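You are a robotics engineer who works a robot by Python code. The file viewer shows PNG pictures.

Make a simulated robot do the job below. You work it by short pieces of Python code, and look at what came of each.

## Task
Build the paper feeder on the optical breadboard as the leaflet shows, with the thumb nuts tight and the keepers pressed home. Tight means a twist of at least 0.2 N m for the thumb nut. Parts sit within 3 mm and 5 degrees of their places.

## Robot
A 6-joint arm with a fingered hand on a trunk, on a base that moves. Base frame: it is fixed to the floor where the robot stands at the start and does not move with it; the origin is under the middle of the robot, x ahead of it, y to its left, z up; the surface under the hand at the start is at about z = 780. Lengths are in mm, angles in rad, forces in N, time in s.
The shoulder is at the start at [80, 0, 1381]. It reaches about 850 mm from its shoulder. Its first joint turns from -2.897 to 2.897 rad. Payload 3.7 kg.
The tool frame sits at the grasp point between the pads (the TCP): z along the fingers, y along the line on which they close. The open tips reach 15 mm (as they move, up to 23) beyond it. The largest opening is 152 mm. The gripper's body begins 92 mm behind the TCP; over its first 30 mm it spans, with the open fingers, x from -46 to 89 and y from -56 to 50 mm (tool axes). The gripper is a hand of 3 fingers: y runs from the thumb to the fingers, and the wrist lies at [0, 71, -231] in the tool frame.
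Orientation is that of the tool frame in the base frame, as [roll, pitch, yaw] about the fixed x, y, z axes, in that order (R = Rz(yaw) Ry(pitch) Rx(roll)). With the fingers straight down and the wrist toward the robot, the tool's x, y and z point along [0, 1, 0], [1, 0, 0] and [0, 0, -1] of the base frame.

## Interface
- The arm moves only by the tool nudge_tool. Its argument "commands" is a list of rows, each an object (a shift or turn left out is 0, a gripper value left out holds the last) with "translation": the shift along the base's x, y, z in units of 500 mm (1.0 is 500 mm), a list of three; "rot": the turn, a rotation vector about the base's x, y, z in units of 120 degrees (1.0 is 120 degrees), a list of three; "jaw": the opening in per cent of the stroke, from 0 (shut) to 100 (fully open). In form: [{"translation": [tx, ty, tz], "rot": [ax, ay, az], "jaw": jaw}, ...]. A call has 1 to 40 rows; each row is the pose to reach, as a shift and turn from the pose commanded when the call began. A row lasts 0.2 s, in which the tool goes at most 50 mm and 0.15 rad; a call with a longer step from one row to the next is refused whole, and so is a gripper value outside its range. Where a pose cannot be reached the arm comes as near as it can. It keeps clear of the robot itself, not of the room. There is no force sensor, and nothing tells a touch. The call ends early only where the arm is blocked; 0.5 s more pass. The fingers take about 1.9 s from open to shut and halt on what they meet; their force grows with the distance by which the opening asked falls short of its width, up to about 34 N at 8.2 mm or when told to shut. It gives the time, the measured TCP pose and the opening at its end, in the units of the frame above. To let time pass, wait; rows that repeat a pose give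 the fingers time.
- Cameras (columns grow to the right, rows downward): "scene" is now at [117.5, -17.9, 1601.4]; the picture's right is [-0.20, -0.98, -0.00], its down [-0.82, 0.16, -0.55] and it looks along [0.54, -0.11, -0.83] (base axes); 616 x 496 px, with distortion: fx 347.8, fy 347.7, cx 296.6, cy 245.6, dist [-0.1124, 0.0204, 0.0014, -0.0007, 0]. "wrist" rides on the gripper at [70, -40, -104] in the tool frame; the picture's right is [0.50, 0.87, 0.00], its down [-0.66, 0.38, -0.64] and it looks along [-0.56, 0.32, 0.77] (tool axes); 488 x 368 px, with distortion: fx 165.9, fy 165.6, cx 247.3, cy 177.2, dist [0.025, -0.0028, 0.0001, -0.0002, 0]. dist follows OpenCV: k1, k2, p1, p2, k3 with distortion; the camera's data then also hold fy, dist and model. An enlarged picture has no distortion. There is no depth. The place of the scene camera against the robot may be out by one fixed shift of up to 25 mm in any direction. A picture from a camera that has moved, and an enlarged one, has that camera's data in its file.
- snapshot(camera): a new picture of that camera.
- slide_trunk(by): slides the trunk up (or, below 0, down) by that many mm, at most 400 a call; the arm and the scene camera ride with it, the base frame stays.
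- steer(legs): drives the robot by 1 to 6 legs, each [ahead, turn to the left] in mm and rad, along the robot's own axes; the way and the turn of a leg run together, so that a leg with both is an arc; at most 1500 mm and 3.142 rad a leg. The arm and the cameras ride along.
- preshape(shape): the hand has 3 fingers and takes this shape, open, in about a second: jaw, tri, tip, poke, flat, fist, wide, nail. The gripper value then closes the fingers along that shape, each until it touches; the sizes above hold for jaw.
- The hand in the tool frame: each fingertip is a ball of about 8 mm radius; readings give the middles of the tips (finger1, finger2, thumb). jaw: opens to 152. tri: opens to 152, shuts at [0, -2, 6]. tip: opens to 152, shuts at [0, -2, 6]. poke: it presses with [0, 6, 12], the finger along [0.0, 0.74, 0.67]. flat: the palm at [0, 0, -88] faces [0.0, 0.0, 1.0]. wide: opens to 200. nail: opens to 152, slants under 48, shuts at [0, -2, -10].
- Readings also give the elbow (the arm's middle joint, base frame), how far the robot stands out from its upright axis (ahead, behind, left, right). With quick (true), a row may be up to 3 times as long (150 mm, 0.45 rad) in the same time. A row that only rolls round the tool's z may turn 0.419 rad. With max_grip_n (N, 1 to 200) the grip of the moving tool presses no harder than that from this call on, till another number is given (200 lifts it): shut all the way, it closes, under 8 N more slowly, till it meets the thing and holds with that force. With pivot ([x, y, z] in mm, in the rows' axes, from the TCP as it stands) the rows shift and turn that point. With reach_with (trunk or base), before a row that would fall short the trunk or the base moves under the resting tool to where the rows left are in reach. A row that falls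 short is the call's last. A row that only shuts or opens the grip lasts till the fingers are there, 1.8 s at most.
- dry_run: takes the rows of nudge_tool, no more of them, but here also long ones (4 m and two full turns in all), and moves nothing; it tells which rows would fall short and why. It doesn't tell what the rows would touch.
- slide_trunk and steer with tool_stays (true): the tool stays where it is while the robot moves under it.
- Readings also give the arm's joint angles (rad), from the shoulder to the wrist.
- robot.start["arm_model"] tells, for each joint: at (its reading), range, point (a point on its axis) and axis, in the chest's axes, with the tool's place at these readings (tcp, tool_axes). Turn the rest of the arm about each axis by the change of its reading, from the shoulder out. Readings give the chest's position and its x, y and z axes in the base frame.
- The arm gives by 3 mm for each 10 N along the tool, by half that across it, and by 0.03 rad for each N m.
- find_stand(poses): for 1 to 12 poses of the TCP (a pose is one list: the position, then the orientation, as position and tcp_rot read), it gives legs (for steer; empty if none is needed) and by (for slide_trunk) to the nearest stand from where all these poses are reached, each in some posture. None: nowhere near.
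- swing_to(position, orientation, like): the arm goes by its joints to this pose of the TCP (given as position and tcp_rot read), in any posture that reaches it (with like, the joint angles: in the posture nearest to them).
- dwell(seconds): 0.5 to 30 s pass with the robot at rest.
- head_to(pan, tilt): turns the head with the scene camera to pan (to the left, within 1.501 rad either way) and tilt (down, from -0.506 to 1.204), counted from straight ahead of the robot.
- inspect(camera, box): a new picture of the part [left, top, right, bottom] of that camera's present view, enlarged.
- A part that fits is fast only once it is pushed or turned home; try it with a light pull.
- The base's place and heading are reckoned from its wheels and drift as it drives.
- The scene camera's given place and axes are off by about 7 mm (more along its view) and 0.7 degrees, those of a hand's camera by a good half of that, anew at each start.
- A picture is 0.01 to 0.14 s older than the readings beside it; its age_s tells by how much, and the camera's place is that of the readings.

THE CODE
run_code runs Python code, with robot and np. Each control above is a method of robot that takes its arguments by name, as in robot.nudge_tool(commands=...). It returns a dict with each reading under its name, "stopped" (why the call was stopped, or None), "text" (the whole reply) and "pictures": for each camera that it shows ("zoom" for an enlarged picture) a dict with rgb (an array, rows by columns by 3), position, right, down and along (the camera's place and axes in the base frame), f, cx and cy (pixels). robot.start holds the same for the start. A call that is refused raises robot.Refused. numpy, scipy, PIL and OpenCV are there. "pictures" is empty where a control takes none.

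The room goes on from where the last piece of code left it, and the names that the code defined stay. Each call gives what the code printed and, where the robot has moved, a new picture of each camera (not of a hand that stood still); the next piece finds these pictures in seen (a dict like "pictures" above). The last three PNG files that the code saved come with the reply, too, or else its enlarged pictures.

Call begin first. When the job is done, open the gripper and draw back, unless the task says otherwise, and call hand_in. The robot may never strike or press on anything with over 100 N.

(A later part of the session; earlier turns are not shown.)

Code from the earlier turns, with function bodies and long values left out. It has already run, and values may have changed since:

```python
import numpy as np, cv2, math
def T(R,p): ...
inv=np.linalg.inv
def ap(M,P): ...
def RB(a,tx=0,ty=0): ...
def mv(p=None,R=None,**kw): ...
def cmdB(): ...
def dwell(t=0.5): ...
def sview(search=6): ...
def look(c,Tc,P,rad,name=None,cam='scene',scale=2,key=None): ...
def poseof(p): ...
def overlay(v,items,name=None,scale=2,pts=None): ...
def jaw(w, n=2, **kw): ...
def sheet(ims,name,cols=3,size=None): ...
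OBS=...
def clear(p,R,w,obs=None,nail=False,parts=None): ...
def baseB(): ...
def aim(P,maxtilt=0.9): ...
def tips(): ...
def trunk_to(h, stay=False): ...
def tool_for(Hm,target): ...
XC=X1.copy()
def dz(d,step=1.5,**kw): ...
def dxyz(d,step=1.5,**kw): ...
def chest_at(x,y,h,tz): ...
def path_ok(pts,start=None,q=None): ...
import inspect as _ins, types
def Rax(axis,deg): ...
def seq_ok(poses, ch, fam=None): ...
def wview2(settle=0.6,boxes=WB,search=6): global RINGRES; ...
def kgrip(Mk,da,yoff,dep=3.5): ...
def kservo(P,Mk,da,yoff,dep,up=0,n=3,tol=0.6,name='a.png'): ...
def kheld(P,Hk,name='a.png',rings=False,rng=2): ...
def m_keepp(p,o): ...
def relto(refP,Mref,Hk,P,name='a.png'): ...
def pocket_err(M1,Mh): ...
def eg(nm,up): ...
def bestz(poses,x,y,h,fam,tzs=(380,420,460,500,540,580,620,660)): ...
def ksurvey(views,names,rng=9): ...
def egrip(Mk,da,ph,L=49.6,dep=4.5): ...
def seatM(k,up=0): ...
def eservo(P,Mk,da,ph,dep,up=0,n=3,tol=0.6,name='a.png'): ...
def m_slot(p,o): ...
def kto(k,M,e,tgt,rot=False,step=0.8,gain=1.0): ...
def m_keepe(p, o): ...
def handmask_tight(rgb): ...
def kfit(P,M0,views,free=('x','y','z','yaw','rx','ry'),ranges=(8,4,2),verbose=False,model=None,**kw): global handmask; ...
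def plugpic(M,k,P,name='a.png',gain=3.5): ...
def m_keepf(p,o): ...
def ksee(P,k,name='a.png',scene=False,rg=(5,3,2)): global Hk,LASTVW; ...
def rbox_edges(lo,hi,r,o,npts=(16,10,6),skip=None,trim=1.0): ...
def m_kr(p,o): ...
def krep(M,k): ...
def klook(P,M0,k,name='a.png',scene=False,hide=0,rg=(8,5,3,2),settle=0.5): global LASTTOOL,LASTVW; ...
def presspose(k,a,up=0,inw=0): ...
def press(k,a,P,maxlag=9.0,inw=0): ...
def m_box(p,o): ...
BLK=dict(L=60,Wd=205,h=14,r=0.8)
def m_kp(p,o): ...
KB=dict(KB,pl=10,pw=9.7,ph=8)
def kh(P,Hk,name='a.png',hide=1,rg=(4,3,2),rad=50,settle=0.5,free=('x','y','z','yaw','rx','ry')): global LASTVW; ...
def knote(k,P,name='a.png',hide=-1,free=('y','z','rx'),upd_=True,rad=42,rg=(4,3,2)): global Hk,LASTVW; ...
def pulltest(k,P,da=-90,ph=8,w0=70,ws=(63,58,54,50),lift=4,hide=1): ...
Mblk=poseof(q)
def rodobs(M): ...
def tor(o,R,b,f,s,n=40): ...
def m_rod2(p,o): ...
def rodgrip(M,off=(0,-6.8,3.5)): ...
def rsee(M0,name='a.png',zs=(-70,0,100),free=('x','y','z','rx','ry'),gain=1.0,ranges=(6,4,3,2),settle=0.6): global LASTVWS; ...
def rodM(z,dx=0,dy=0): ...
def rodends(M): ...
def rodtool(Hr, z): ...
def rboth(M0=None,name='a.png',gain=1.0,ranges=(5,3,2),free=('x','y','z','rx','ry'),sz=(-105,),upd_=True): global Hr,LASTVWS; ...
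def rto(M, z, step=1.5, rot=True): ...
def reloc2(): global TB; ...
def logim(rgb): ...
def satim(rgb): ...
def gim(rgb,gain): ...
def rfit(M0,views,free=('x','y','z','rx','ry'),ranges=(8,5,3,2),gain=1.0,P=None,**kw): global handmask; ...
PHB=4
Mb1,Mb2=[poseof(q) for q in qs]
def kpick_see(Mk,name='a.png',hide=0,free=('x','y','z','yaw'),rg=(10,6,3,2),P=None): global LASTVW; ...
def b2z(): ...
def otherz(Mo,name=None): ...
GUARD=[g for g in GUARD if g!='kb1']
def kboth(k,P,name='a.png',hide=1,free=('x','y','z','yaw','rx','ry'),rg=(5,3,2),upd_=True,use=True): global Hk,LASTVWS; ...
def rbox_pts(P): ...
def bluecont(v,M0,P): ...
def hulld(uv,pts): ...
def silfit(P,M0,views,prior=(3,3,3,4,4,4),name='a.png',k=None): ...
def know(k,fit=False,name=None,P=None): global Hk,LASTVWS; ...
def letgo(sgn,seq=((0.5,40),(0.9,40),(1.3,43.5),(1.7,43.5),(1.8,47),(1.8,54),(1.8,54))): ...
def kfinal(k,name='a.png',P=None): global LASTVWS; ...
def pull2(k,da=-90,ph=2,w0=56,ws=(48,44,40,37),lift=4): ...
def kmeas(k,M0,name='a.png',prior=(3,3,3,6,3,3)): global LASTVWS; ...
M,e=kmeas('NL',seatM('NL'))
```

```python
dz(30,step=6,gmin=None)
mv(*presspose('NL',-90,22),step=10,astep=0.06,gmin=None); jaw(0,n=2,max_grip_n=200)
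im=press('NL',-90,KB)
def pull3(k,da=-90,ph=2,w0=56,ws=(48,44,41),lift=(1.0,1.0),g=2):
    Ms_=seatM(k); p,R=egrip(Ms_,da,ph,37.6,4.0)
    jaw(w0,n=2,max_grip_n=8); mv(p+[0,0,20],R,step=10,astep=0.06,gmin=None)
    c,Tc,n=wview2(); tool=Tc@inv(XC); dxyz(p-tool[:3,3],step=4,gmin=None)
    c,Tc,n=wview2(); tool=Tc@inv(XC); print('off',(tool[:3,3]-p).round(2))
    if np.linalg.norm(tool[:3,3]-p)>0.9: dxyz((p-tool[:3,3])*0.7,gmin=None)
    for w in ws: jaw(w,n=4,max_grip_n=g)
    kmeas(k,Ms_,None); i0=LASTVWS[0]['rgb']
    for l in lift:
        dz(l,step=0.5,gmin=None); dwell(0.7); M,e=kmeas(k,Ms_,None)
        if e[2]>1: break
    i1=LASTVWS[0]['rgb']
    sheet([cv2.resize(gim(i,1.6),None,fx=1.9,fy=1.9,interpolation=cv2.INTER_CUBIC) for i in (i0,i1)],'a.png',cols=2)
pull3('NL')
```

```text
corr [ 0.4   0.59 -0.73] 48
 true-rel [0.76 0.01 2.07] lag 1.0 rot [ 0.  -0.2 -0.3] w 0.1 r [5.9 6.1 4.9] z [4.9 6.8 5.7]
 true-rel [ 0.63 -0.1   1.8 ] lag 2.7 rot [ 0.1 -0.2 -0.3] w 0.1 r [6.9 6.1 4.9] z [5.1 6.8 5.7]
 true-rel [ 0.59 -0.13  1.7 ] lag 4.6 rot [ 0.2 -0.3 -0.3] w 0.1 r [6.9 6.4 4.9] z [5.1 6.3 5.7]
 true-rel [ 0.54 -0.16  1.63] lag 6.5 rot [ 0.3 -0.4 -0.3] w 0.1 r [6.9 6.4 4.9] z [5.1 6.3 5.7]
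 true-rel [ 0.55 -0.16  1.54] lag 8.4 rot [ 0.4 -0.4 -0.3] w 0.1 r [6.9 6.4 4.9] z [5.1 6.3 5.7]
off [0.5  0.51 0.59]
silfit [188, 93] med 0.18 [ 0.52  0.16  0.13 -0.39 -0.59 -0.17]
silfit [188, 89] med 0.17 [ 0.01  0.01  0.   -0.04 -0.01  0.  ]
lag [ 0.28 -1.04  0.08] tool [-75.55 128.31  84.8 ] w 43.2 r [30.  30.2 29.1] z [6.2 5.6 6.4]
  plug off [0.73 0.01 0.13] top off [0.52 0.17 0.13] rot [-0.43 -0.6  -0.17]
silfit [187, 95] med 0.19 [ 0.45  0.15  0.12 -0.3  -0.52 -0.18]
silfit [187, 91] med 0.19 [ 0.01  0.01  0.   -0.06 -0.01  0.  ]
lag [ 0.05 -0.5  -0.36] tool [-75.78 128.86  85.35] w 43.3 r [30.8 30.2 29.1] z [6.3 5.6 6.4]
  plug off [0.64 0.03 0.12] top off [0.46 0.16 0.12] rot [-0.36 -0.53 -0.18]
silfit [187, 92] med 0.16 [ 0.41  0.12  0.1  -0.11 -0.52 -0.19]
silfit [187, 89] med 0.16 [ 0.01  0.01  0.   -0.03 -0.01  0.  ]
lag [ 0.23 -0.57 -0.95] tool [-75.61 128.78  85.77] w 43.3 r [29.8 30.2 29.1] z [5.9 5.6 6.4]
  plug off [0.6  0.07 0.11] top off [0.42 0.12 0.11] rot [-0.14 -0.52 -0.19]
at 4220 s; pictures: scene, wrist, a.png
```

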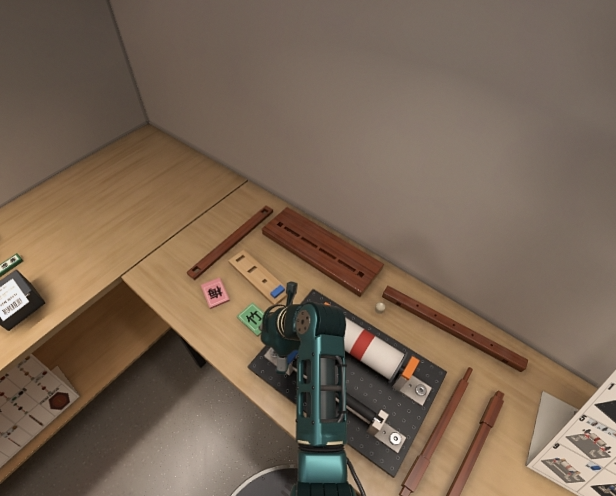

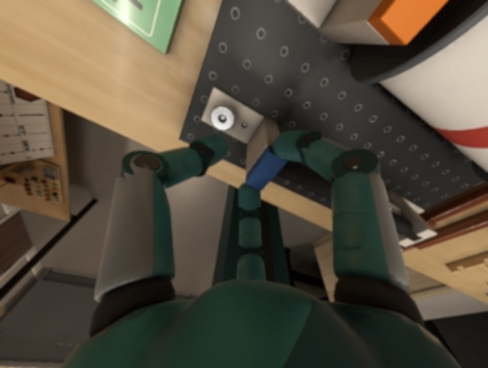

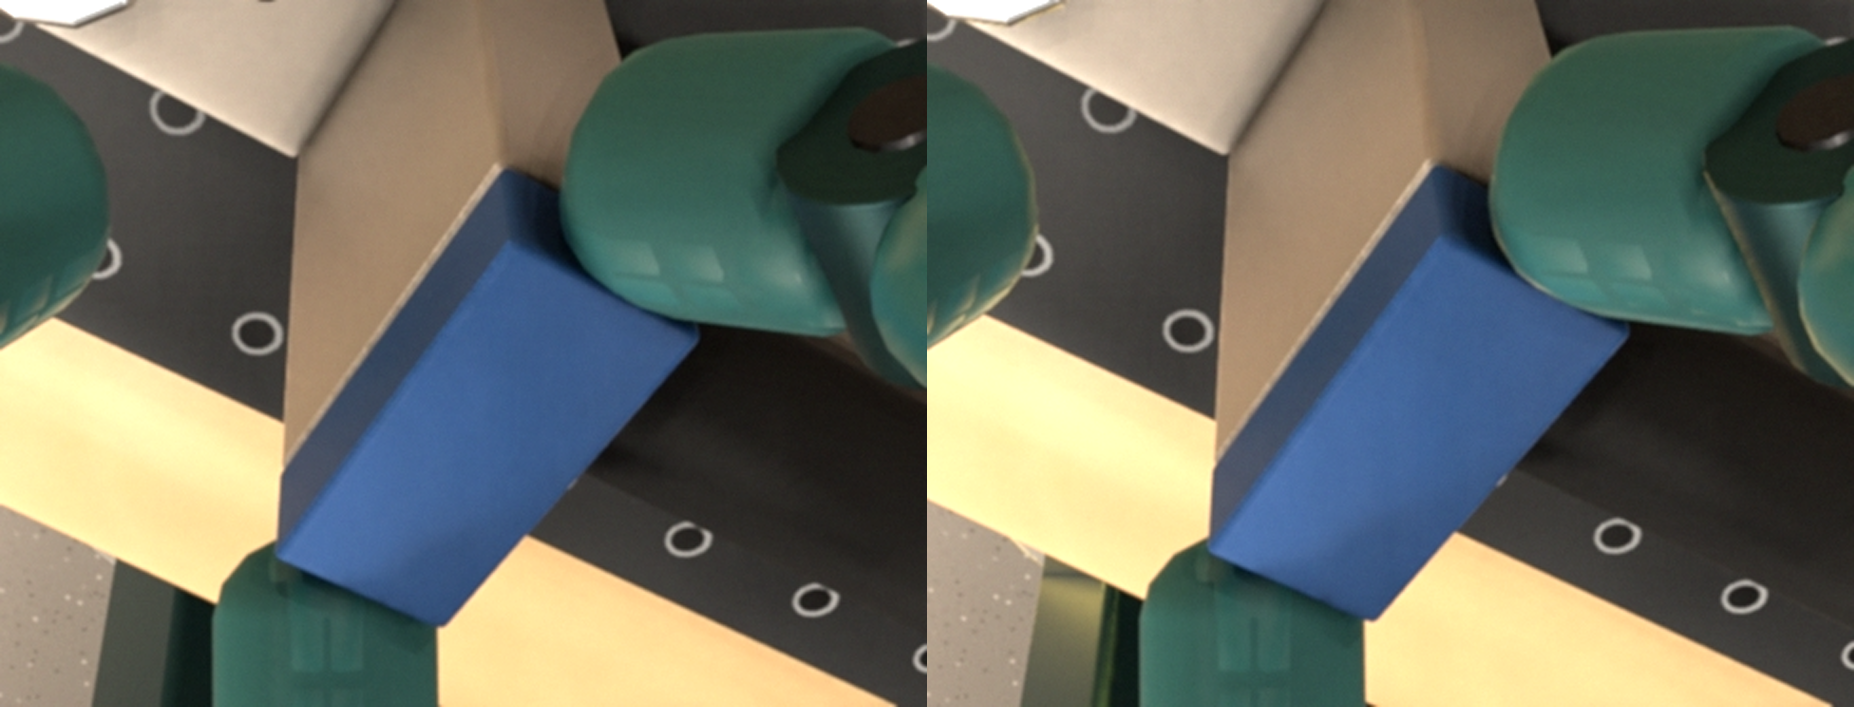

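```python
dz(0.8,step=0.5,gmin=None); M,e=kmeas('NL',seatM('NL'),None)
dz(-1.5,step=0.5,gmin=None); jaw(50,n=3,max_grip_n=8); jaw(58,n=4); print(tips()); M,e=kmeas('NL',seatM('NL'),None)
dz(30,step=6,gmin=None); dz(60,step=15,gmin=None)
OBS['kNL']=('b',seatM('NL'),(-19,-9,-12),(19,9,0)); GUARD.append('kNL')
mv([-20,150,200],RB(-99),jaw=100*54/152)
Mb2=T(Mb2[:3,:3],[68.9,270.0,9.3]); p,R=egrip(Mb2,-90,PHB,37.6,2.3)
b=baseB(); print([(tz,round(float(seq_ok([(p+[0,0,80],R),(p,R)],chest_at(*b,tz),-1)[0]),2)) for tz in (420,460,500,540)])
trunk_to(500,stay=True); mv([55,270,150],R); trunk_to(460,stay=True)
mv(p+[0,0,90],R); mv(p+[0,0,25],R,step=15)
M,tool=kpick_see(Mb2)
```

```text
silfit [190, 105] med 0.19 [ 0.4   0.08  0.08  0.11 -0.49 -0.2 ]
silfit [190, 101] med 0.18 [ 0.01  0.    0.   -0.02 -0.01  0.  ]
lag [ 0.43 -0.58 -0.9 ] tool [-75.4  128.77  86.61] w 43.2 r [29.8 30.2 29.1] z [5.9 5.6 6.4]
  plug off [0.58 0.11 0.09] top off [0.4  0.08 0.09] rot [ 0.08 -0.5  -0.2 ]
w 59.6 r [36.9 38.7 38.2] z [6.8 6.5 5.5]
silfit [280, 106] med 0.24 [ 0.34  0.07  0.11  0.05 -0.02 -0.26]
silfit [280, 104] med 0.24 [ 0.  0.  0. -0.  0. -0.]
lag [ 0.32 -0.68  0.35] tool [-75.51 128.67  86.36] w 59.6 r [36.9 38.7 38.2] z [6.8 6.5 5.5]
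  plug off [0.35 0.08 0.11] top off [0.34 0.07 0.11] rot [ 0.04 -0.02 -0.26]
[(420, 0.5), (460, 0.52), (500, 0.4), (540, 0.23)]
n 24 {'x': -0.01, 'y': 0.3, 'z': -0.57, 'yaw': 0.09} tips in keeper [[28.6, -4.6, 21.5], [-31.4, -3.4, 21.0], [-0.6, 49.3, 25.2]] lag [-0.9 -0.2 -1.1] w 54.0
at 4239 s; pictures: scene, wrist, a.png
```

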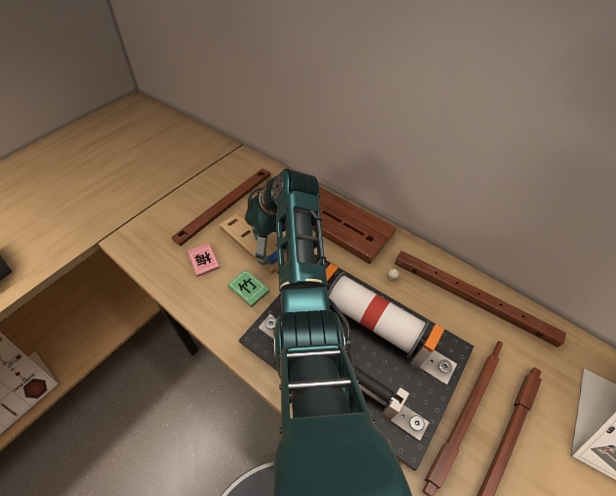

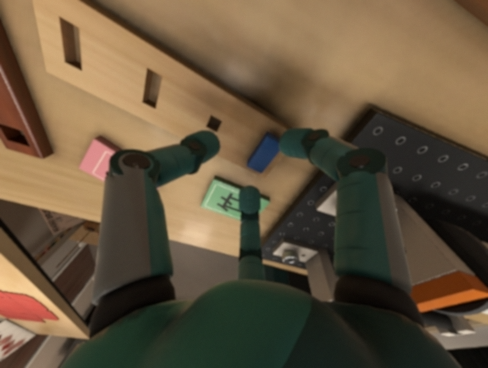

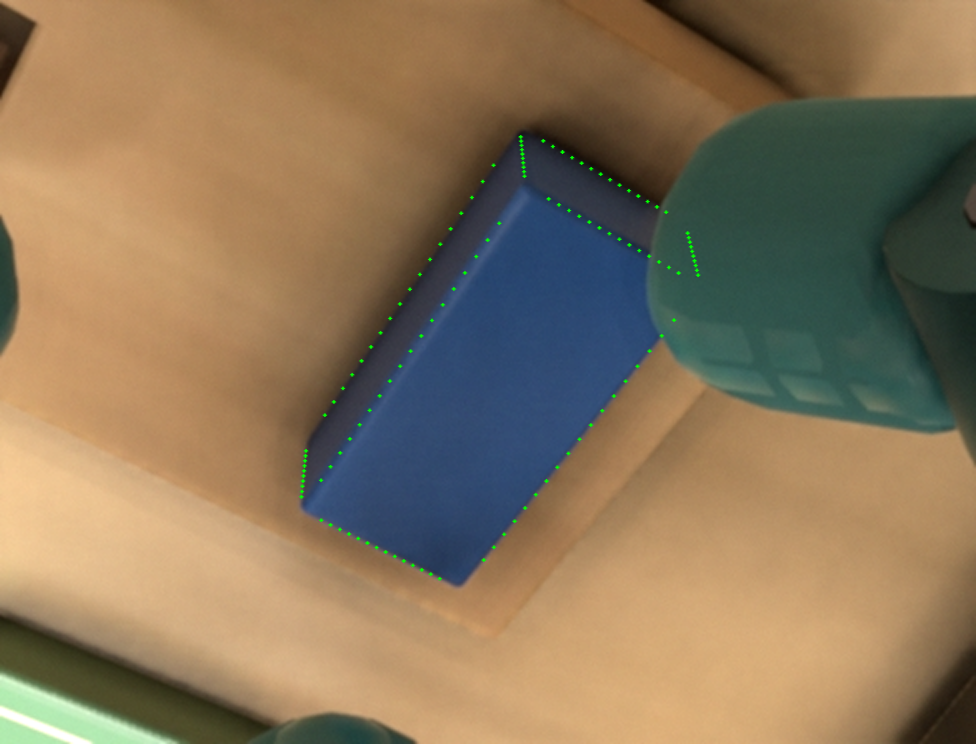

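```python
Mk=M; dxyz(Mk[:3,:3]@np.array([0.7,0.7,0]),gmin=None); dz(-19.5,step=4,gmin=None); M,tool=kpick_see(Mk,name=None,rg=(6,3,2)); Mk=M
def tcpk(M,tool): return ap(inv(M),tool[:3,3])
print(tcpk(M,tool))
d=np.array([0,14.6,4.0])-tcpk(M,tool); dxyz(Mk[:3,:3]@(d*[0.7,0.7,1]),step=0.7,gmin=None); M,tool=kpick_see(Mk,rg=(6,3,2)); print(tcpk(M,tool),tips())
```

```text
n 19 {'x': -0.1, 'y': -0.01, 'z': 0.11, 'yaw': 0.06} tips in keeper [[28.8, -4.6, 1.5], [-31.2, -3.3, 1.0], [-0.4, 49.3, 5.2]] lag [-1.7 -0.8 -1.4] w 54.0
[-0.704 13.851  8.766]
n 18 {'x': 0.12, 'y': 0.07, 'z': 0.15, 'yaw': 0.01} tips in keeper [[31.4, -3.3, -1.8], [-30.4, -4.3, -2.7], [1.2, 48.9, 1.1]] lag [-0.6 -1.8 -0.6] w 55.5
[ 0.921 13.478  4.686] w 55.5 r [35.  36.3 35.1] z [5.4 6.1 5.9]
at 4243 s; pictures: scene, wrist, a.png
```

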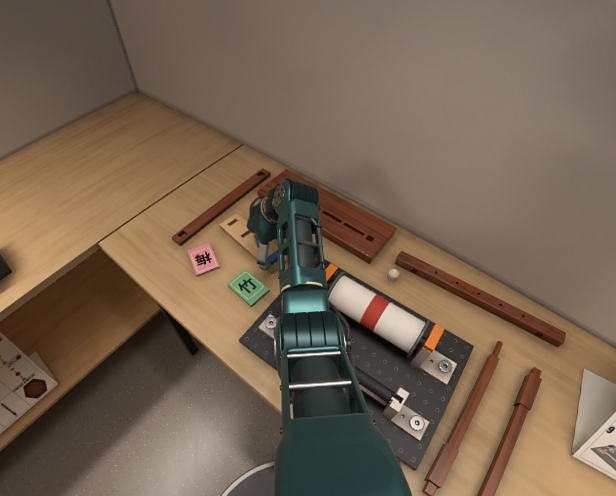

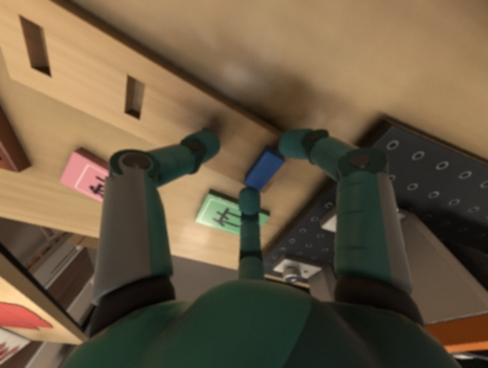

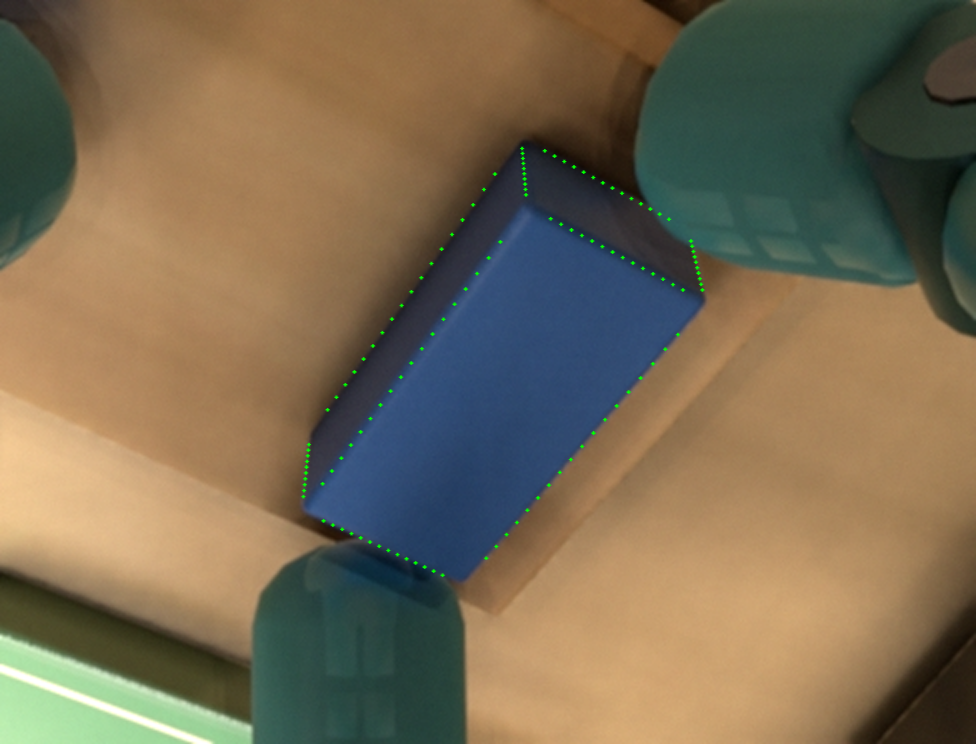

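```python
dxyz(Mk[:3,:3]@np.array([-0.5,0.5,0.3]),gmin=None)
jaw(48,n=3,max_grip_n=6); jaw(44,n=3); jaw(40,n=3); jaw(36.5,n=3)
M,tool=kpick_see(M,name=None,rg=(10,6,3,2),hide=1,free=('x','y','yaw','rx','ry')); print(tips()); Hk=inv(tool)@M
def blkz(Mb,name=None,free=('rx','z')):
    c,Tc,n=wview2(settle=0.5); vw=look(c,Tc,ap(Mb,[0,-20,0]),120,None,'wrist')
    q=kfit(BLK,Mb,[vw],model=m_kr,ranges=(8,5,3,2),free=free); M=poseof(q)
    if name: overlay(dict(vw,rgb=gim(vw['rgb'],1.3)),[(m_kr,q)],name)
    print(' block near end',ap(M,[0,-102,0]).round(1)); return M
Mb_=blkz(Mblk,free=('x','y','yaw'))
z0=ap(blkz(Mb_),[0,-102,0])[2]
for i in range(4):
    dz(3,step=0.6,gmin=None); z1=ap(blkz(Mb_,'b.png'),[0,-102,0])[2]
    if z1-z0>1.8: break
c,Tc,n=wview2(); tool=Tc@inv(XC); M,tool=kpick_see(tool@Hk,rg=(10,6,3,2),hide=1,free=('x','y','z','yaw','rx','ry')); print(tips(),M[:3,3])
```

```text
n 17 {'x': -1.51, 'y': 0.54, 'yaw': 0.39, 'rx': -0.96, 'ry': -1.25} tips in keeper [[26.0, -0.4, -3.2], [-25.0, 0.4, -1.3], [1.5, 34.4, 2.9]] lag [-1.4 -2.  -1. ] w 38.6
w 38.6 r [28.5 29.4 21.1] z [6.3 5.6 3.7]
 block near end [ 65.8 250.7  -2.7]
 block near end [ 65.8 250.7  -2.7]
 block near end [ 65.8 250.7  -3.1]
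 block near end [ 65.8 250.7  -2.9]
 block near end [ 65.8 250.7  -7.6]
 block near end [ 65.8 250.7  -5.5]
n 22 {'x': 0.16, 'y': -0.02, 'z': -0.23, 'yaw': -0.02, 'rx': 0.65, 'ry': -0.13} tips in keeper [[25.9, -0.4, -3.0], [-25.2, 0.4, -1.0], [1.4, 34.4, 2.7]] lag [-1.4 -1.1 -1.7] w 38.4
w 38.4 r [28.5 29.4 21.1] z [6.3 5.6 3.7] [ 67.702 271.962  20.018]
at 4257 s; pictures: scene, wrist, b.png, a.png
```

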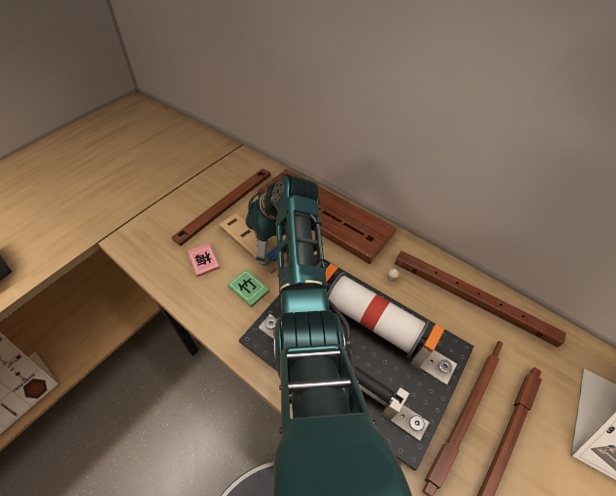

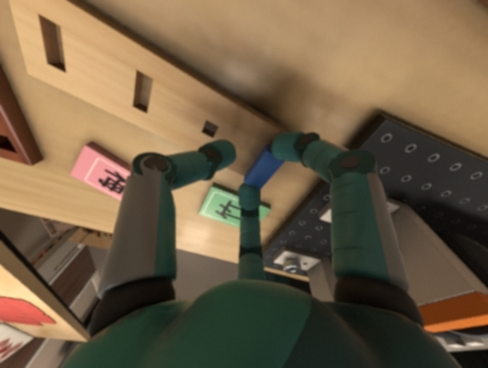

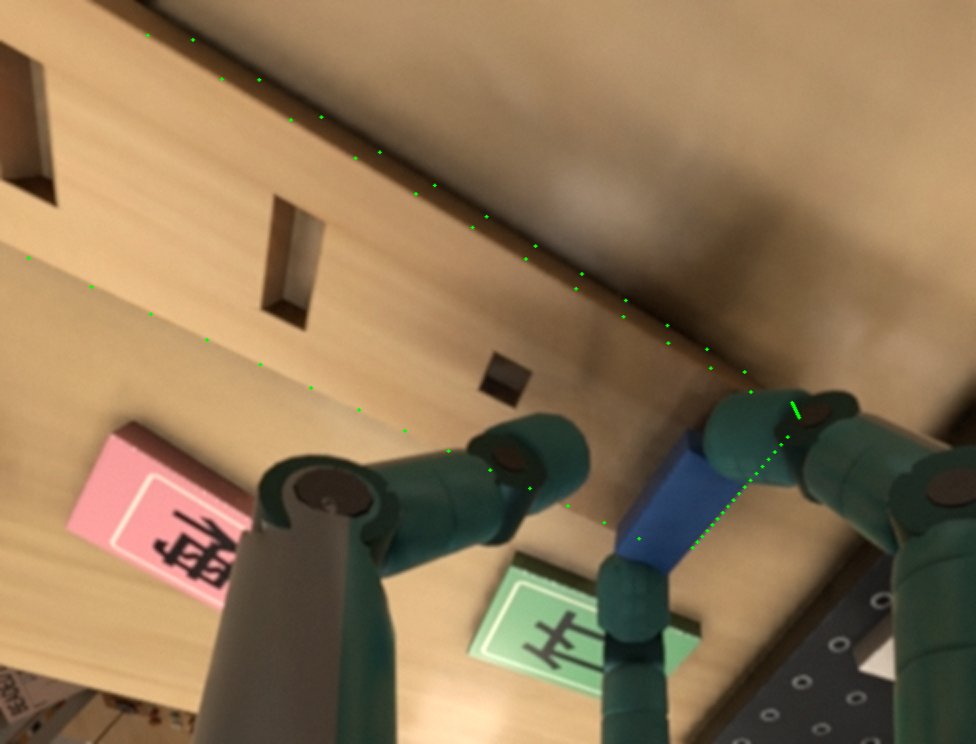

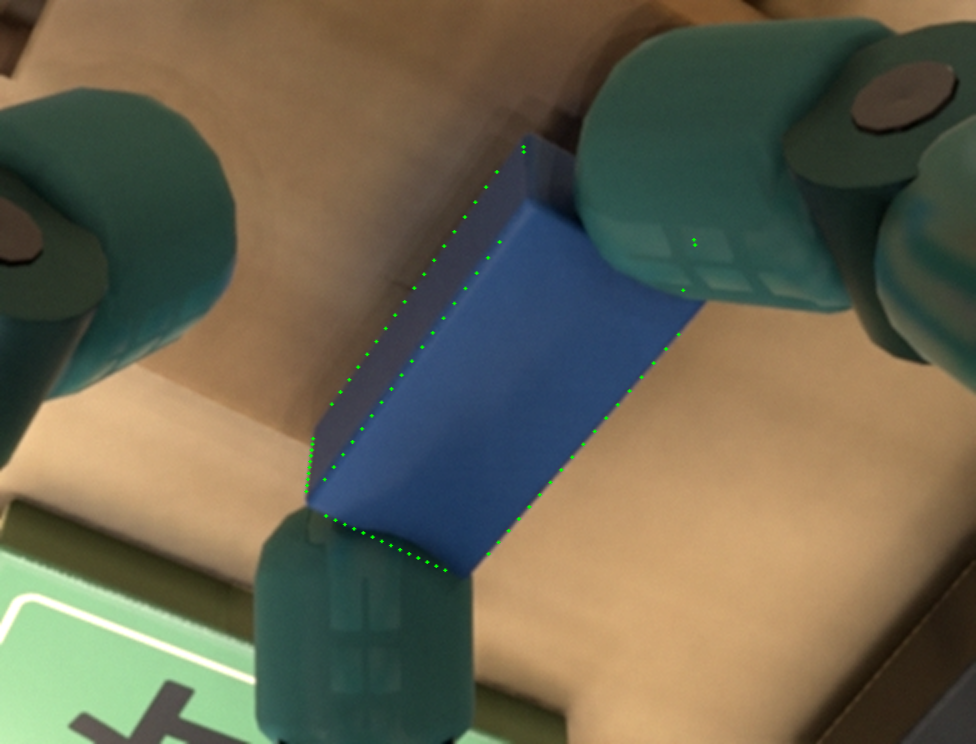

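```python
Hk=inv(tool)@M; dwell(4); Hk,tool=kh(dict(KB,plug=0),Hk,name=None,rg=(5,3,2)); print(Hk.round(3))
OBS.pop('kb2'); GUARD=[g for g in GUARD if g!='kb2']
Hk=T(Rax([1,0,0],180+PHB)@np.eye(3),[0,Hk[1,3],Hk[2,3]]) if False else Hk
dz(70,step=10,gmin=None); mv([55,270,150],R,step=15); trunk_to(520,stay=True)
mv([-40,170,170],RB(-92),step=15,astep=0.05); trunk_to(670,stay=True)
Hk,tool=kh(dict(KB,plug=0),Hk,name=None,rg=(5,3,2)); print(Hk.round(3))
# keeper square in the fingers
rl=np.degrees(np.arctan2(Hk[2,1],Hk[1,1])); Hk=T(Rax([1,0,0],rl),[0,Hk[1,3],Hk[2,3]]); print(rl,Hk.round(3))
t=tool_for(Hk,seatM('NR',25)); print(t[0].round(1),t[1].round(2),path_ok([(t[0]+[0,0,45],t[1]),t,(t[0]-[0,0,27],t[1])]))
mv(t[0]+[0,0,45],t[1],step=15,astep=0.04); mv(*t,step=10,astep=0.04)
aim(seatM('NR')[:3,3]); M,e=know('NR',2,'a.png')
```

```text
shift {'x': -0.2, 'y': -0.11, 'z': -0.22, 'yaw': 0.01, 'rx': 0.38, 'ry': -0.05} n 22 w 38.4 r [28.5 29.4 21.1] z [6.3 5.6 3.7]
[[ 1.    -0.014 -0.025 -1.125]
 [-0.016 -0.998 -0.065 13.552]
 [-0.024  0.065 -0.998  4.18 ]
 [ 0.     0.     0.     1.   ]]
shift {'x': -0.58, 'y': -0.06, 'z': -0.26, 'yaw': -0.27, 'rx': 0.06, 'ry': 0.62} n 52 w 38.4 r [28.5 29.4 21.1] z [6.3 5.6 3.7]
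[[ 1.    -0.009 -0.014 -1.695]
 [-0.01  -0.998 -0.064 13.638]
 [-0.014  0.064 -0.998  4.446]
 [ 0.     0.     0.     1.   ]]
176.3372704726991 [[ 1.     0.     0.     0.   ]
 [ 0.    -0.998 -0.064 13.638]
 [ 0.     0.064 -0.998  4.446]
 [ 0.     0.     0.     1.   ]]
[ -74.7 -101.   113. ] [[ 1.   -0.01  0.  ]
 [-0.01 -1.    0.06]
 [ 0.   -0.06 -1.  ]] True
silfit [185, 29] med 0.30 [-0.26  1.18  0.79 -1.98 -1.93  0.84]
n 36 lag [-0.7  0.   0.2]  plug off [-0.22  0.51 26.06] top off [-0.94  1.2  26.03] rot [-1.98 -2.05  0.79]
at 4282 s; pictures: scene, wrist, a.png
```

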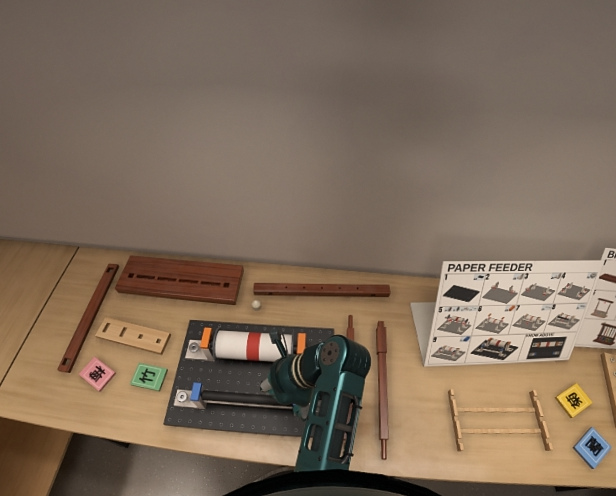

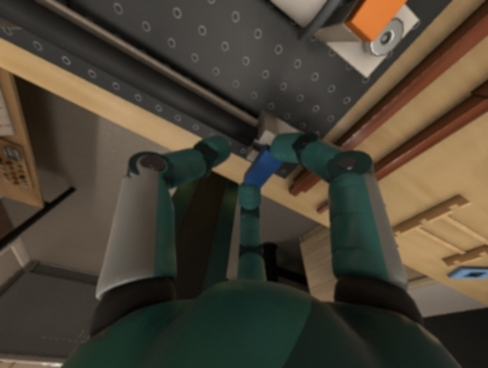

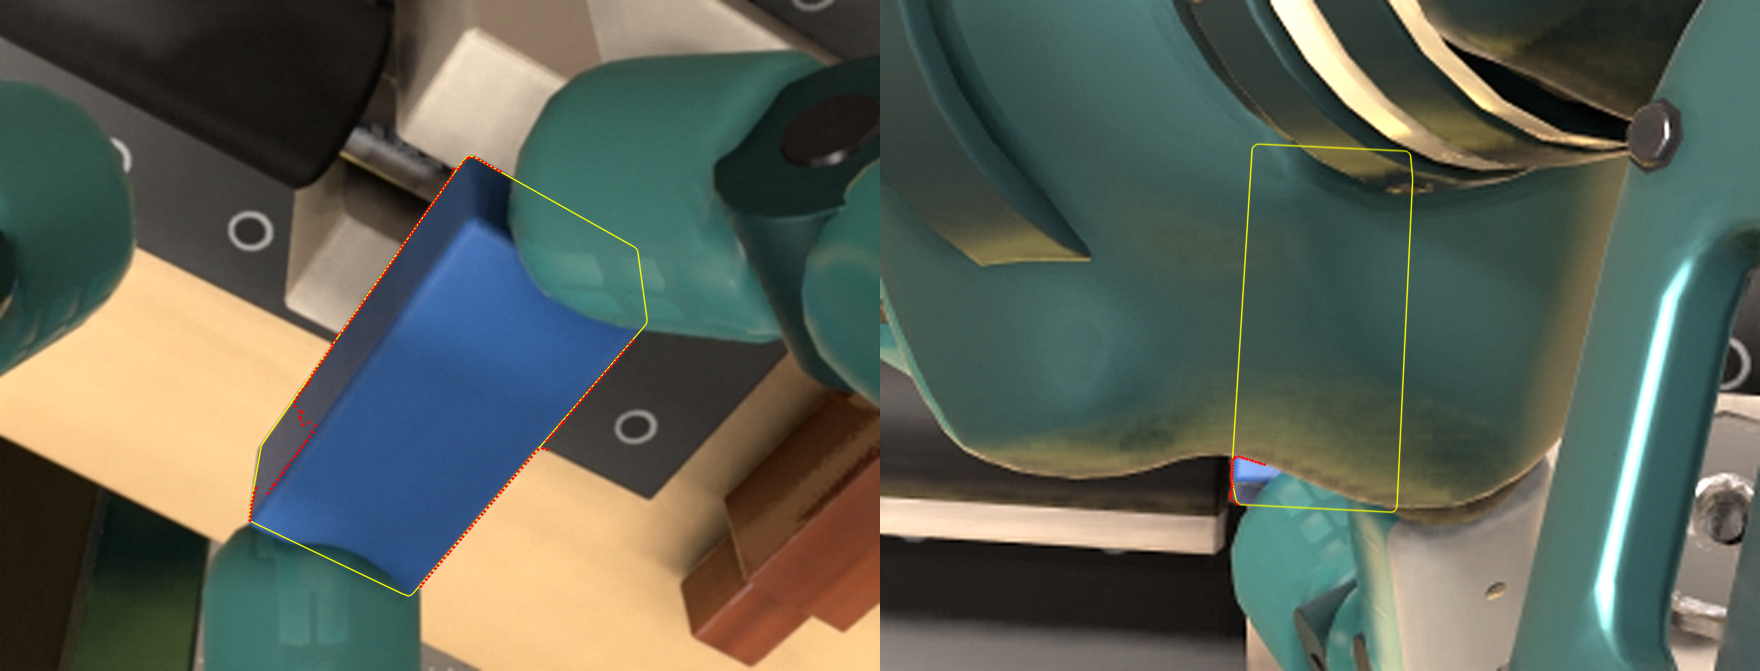

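```python
print(tips())
dz(35,step=10,gmin=None); tL=tool_for(Hk,seatM('NL',55)); mv(tL[0],RB(-90)@Rax([1,0,0],0),step=15,astep=0.04)
aim(seatM('NL')[:3,3])
c,Tc,n=wview2(); tool=Tc@inv(XC); M=tool@Hk
vw=look(c,Tc,ap(M,[0,0,-10]),40,None,'wrist'); cs,Ts,ns=sview(); vs=look(cs,Ts,ap(M,[0,0,-10]),42,None)
M=silfit(KB,M,[vw,vs],name=None); M=silfit(KB,M,[vw,vs]); H1=inv(tool)@M; print(n,ns,H1.round(3),ap(H1,[0,0,-20]).round(2),tips())
```

```text
w 36.7 r [28.5 27.5 26.3] z [5.8 5.7 5.5]
silfit [148, 51] med 3.40 [ -2.53   0.34  -2.78 -17.13  -9.65   3.66]
silfit [141, 81] med 2.60 [-0.82 -0.33 -1.85 -0.11 -0.24  0.07]
52 48 [[ 0.983 -0.039 -0.179 -3.004]
 [-0.1   -0.932 -0.349 14.503]
 [-0.153  0.361 -0.92   8.945]
 [ 0.     0.     0.     1.   ]] [ 0.57 21.48 27.35] w 36.3 r [28.5 27.5 26.3] z [5.8 5.7 5.5]
at 4290 s; pictures: scene, wrist, a.png
```

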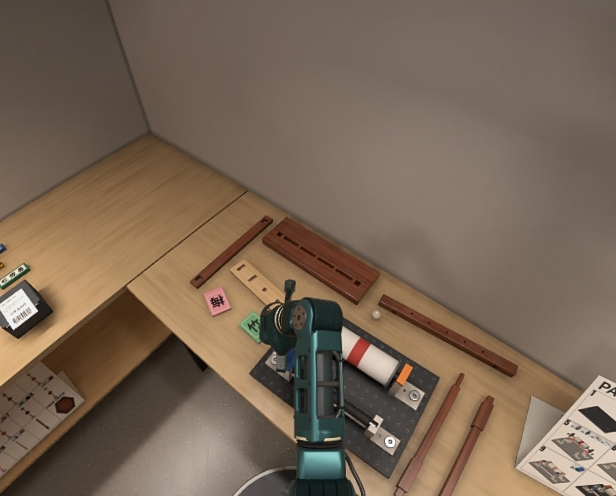

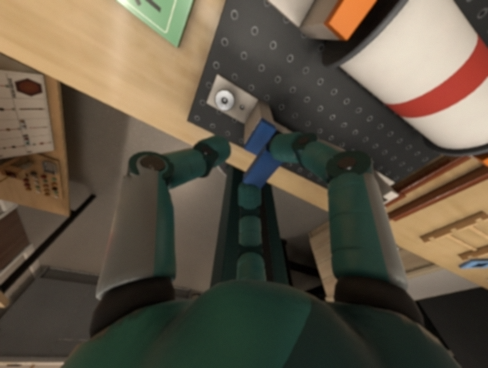

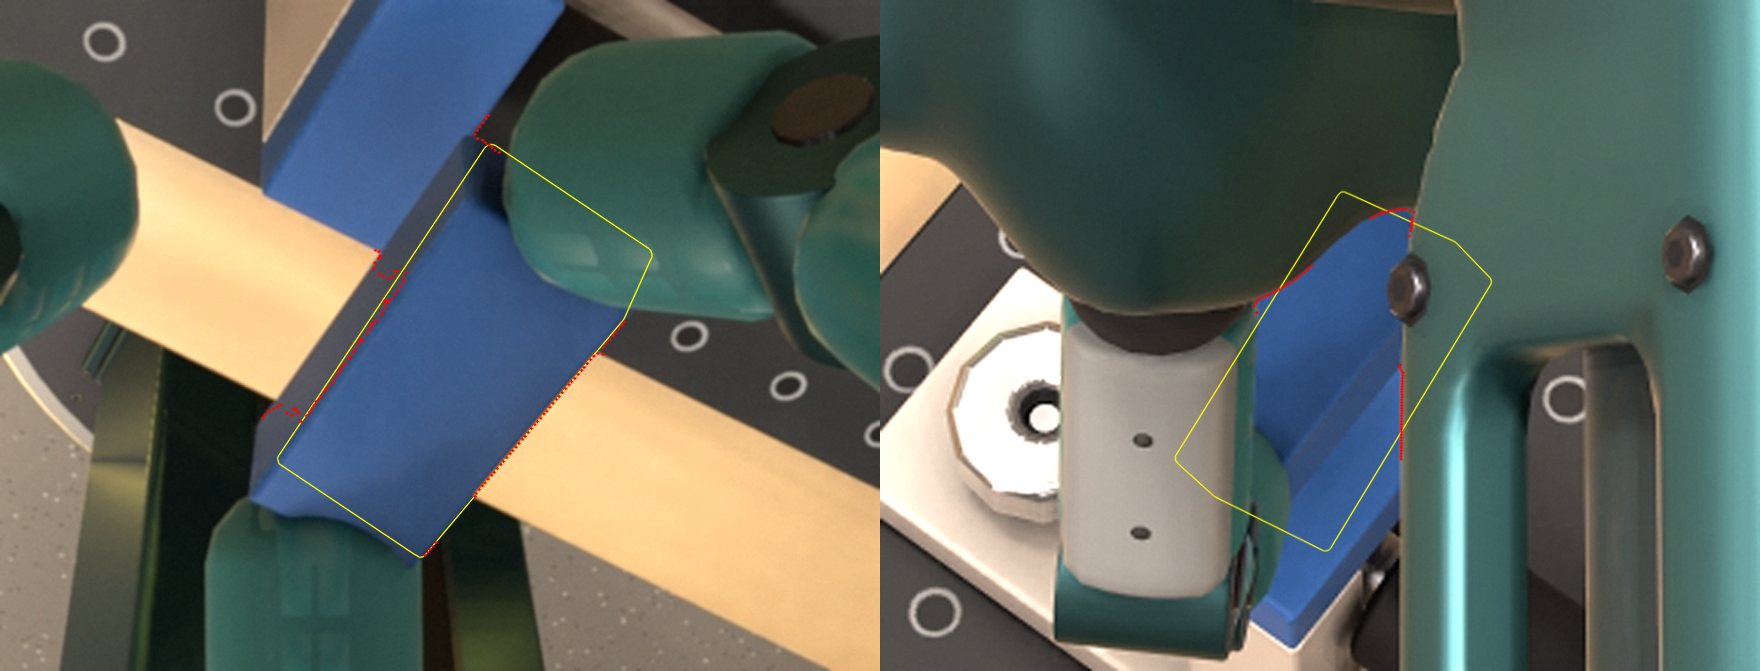

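```python
Rl=Rax([-np.sin(np.radians(50)),np.cos(np.radians(50)),0],28)@RB(-105)
for pt in ([-90,215,125],[-110,200,130],[-60,200,140]):
    ok=path_ok([(pt,Rl)]); print(pt,ok,{k:v for k,v in clear(np.array(pt,float),Rl,37).items() if v[0]<40})
    if ok: break
mv(pt,Rl,step=12,astep=0.05)
aim(pt); c,Tc,n=wview2(); tool=Tc@inv(XC); M=tool@Hk
vw=look(c,Tc,ap(M,[0,0,-10]),40,None,'wrist'); cs,Ts,ns=sview(); vs=look(cs,Ts,ap(M,[0,0,-10]),42,None); print(n,ns,tips())
q=dict(KB,M=M,x=0,y=0,z=0,yaw=0,rx=0,ry=0)
sheet([overlay(dict(v,rgb=gim(v['rgb'],1.5)),[(m_kp,q)],scale=s_) for v,s_ in ((vw,1.8),(vs,1.5))],'a.png',cols=2)
```

```text
[-90, 215, 125] True {}
48 41 w 36.3 r [28.5 27.5 26.3] z [5.8 5.7 5.5]
at 4295 s; pictures: scene, wrist, a.png
```

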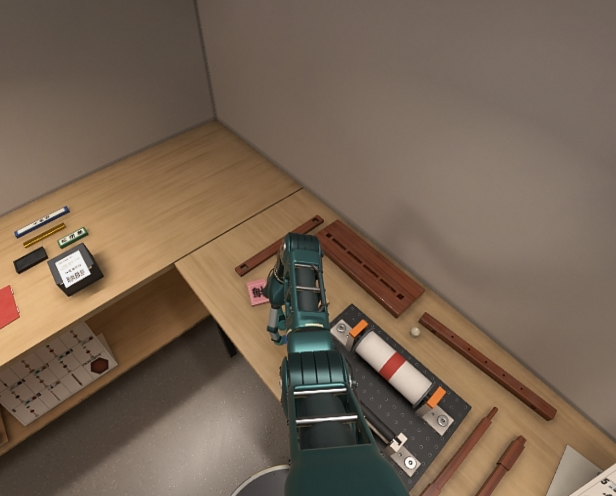

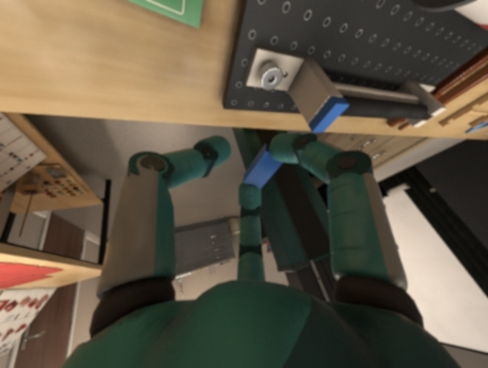

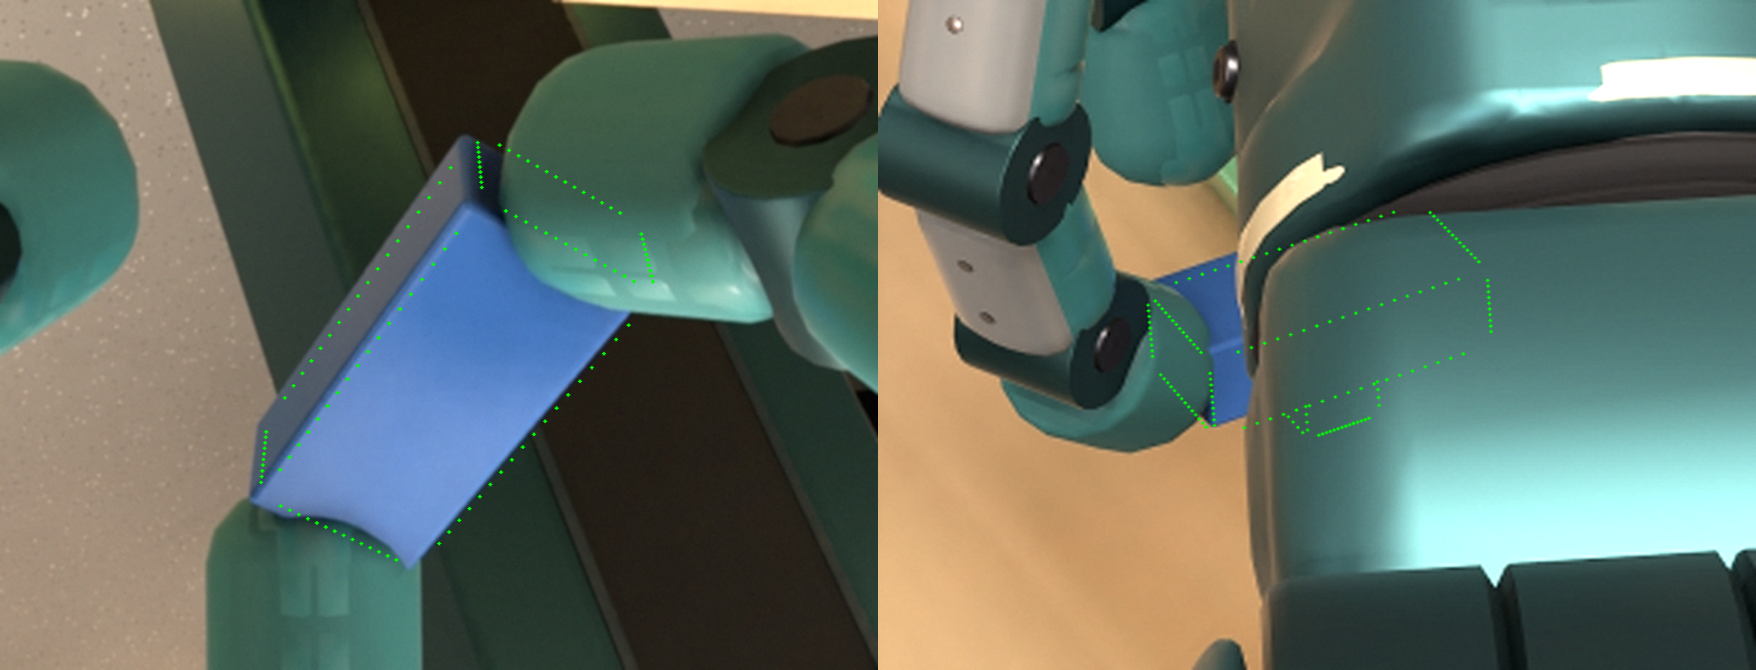

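```python
M1=silfit(KB,M,[vw],prior=(2,2,2,3,1,1),name=None); M1=silfit(KB,M1,[vw],prior=(2,2,2,3,.5,.5),name=None); H1=inv(tool)@M1; print(H1.round(3),ap(H1,[0,0,-20]).round(2)); vw_a=dict(vw); tool_a=tool.copy()
mv([-125,135,125],RB(-88)@Rax([0,1,0],0),step=12,astep=0.05)
aim([-125,125,100]); c,Tc,n=wview2(); tool=Tc@inv(XC); M=tool@H1
vw=look(c,Tc,ap(M,[0,0,-10]),40,None,'wrist'); cs,Ts,ns=sview(); vs=look(cs,Ts,ap(M,[0,0,-10]),42,None); print(n,ns,tips())
vw_a['T']=tool@inv(tool_a)@vw_a['T']
M=silfit(KB,M,[vw_a,vs],name=None); M=silfit(KB,M,[vw_a,vs]); H2=inv(tool)@M; print(H2.round(3),ap(H2,[0,0,-20]).round(2))
```

```text
silfit [148] med 2.22 [ -5.22  -3.17  -9.27 -14.68  25.48  -8.47]
silfit [133] med 1.76 [-0.16 -0.11 -0.53  0.21  0.01 -0.01]
[[ 0.893  0.087  0.442 -5.601]
 [ 0.222 -0.939 -0.264 17.609]
 [ 0.392  0.334 -0.857 13.849]
 [ 0.     0.     0.     1.   ]] [-14.44  22.89  30.99]
46 54 w 36.5 r [28.5 27.5 26.3] z [5.8 5.7 5.5]
silfit [133, 7] med 2.15 [ 0.47  0.41  1.8  -1.04 -0.02  0.01]
silfit [134, 46] med 1.63 [-0.15  0.58  2.6  -2.81 -3.06  0.61]
[[ 0.916  0.049  0.398 -3.28 ]
 [ 0.196 -0.921 -0.338 15.546]
 [ 0.35   0.387 -0.853 10.565]
 [ 0.     0.     0.     1.   ]] [-11.24  22.3   27.62]
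at 4300 s; pictures: scene, wrist, a.png
```

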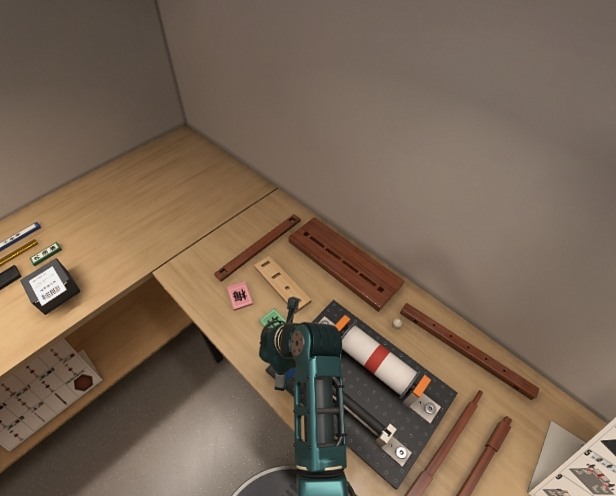

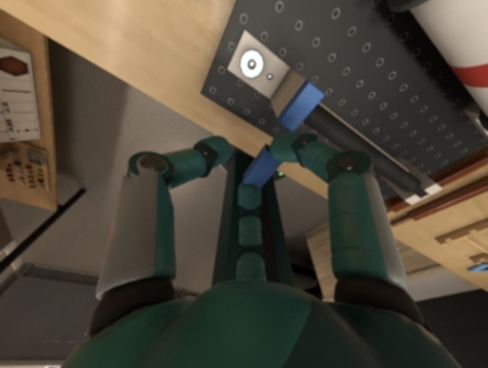

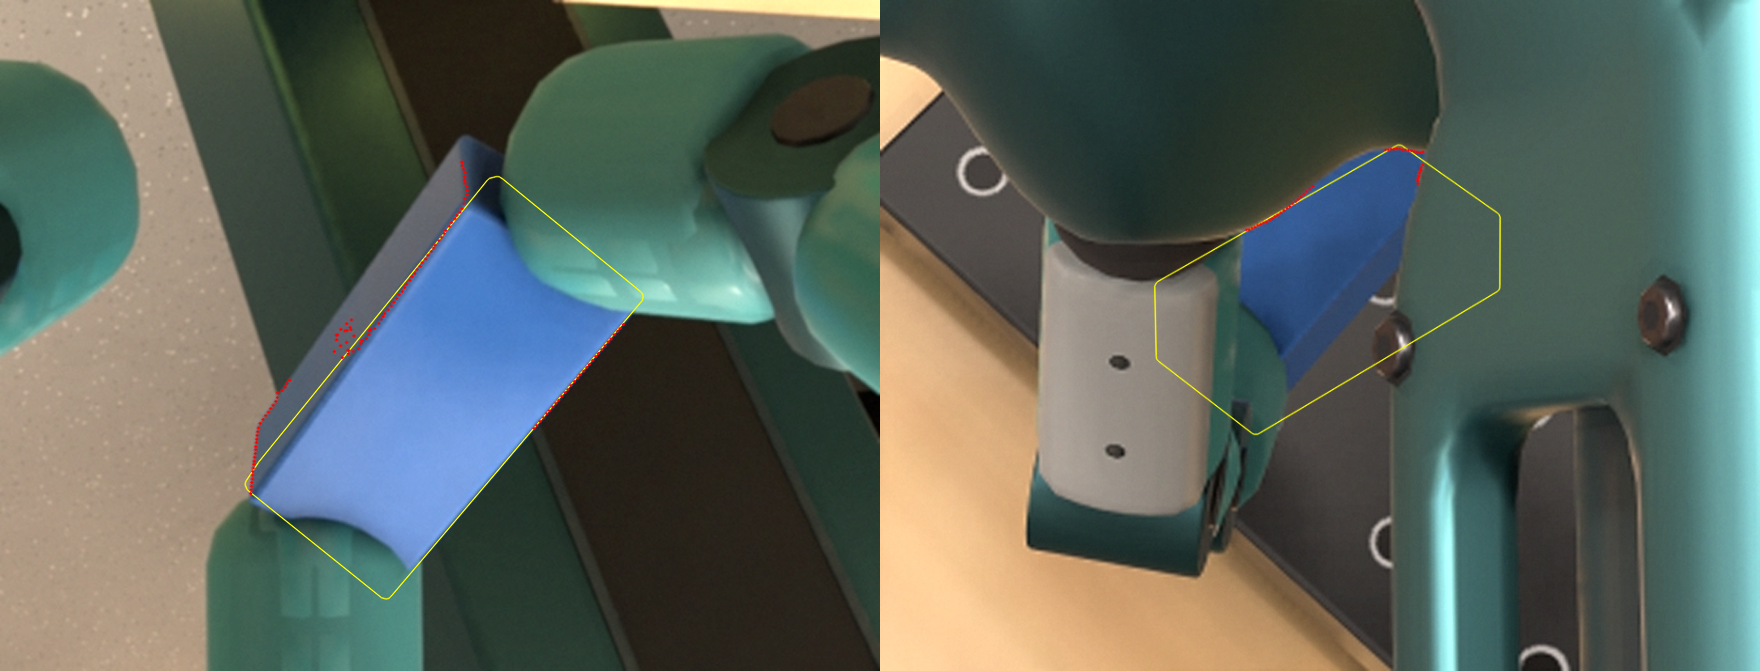

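```python
exec(_ins.getsource(bluecont).replace("m=(s>0.09)","m=(s>v.get('thr',0.09))").replace("(s<0.09)","(s<v.get('thr',0.09))"))
vw_a['thr']=0.0
M=tool@Hk@T(np.eye(3),[0,0.8,0])
M1=silfit(KB,M,[vw_a],prior=(2,2,2,3,1,1),name=None); H1=inv(tool)@M1; print(H1.round(3),ap(H1,[0,0,-20]).round(2))
M2=silfit(KB,M1,[vw_a,vs],prior=(2,2,2,3,2,2)); H2=inv(tool)@M2; print(H2.round(3),ap(H2,[0,0,-20]).round(2))
```

```text
silfit [83] med 0.10 [ 0.09  0.49  1.53  0.31 -0.63  0.67]
[[ 1.    -0.012 -0.011  0.094]
 [-0.012 -0.998 -0.058 12.256]
 [-0.01   0.059 -0.998  3.003]
 [ 0.     0.     0.     1.   ]] [ 0.31 13.42 22.97]
silfit [83, 50] med 0.26 [-0.51 -0.39 -0.99 -0.15  0.09 -0.46]
[[ 1.    -0.004 -0.01  -0.405]
 [-0.004 -0.998 -0.061 12.71 ]
 [-0.009  0.061 -0.998  3.976]
 [ 0.     0.     0.     1.   ]] [-0.21 13.93 23.94]
at 4300 s; pictures: a.png
```

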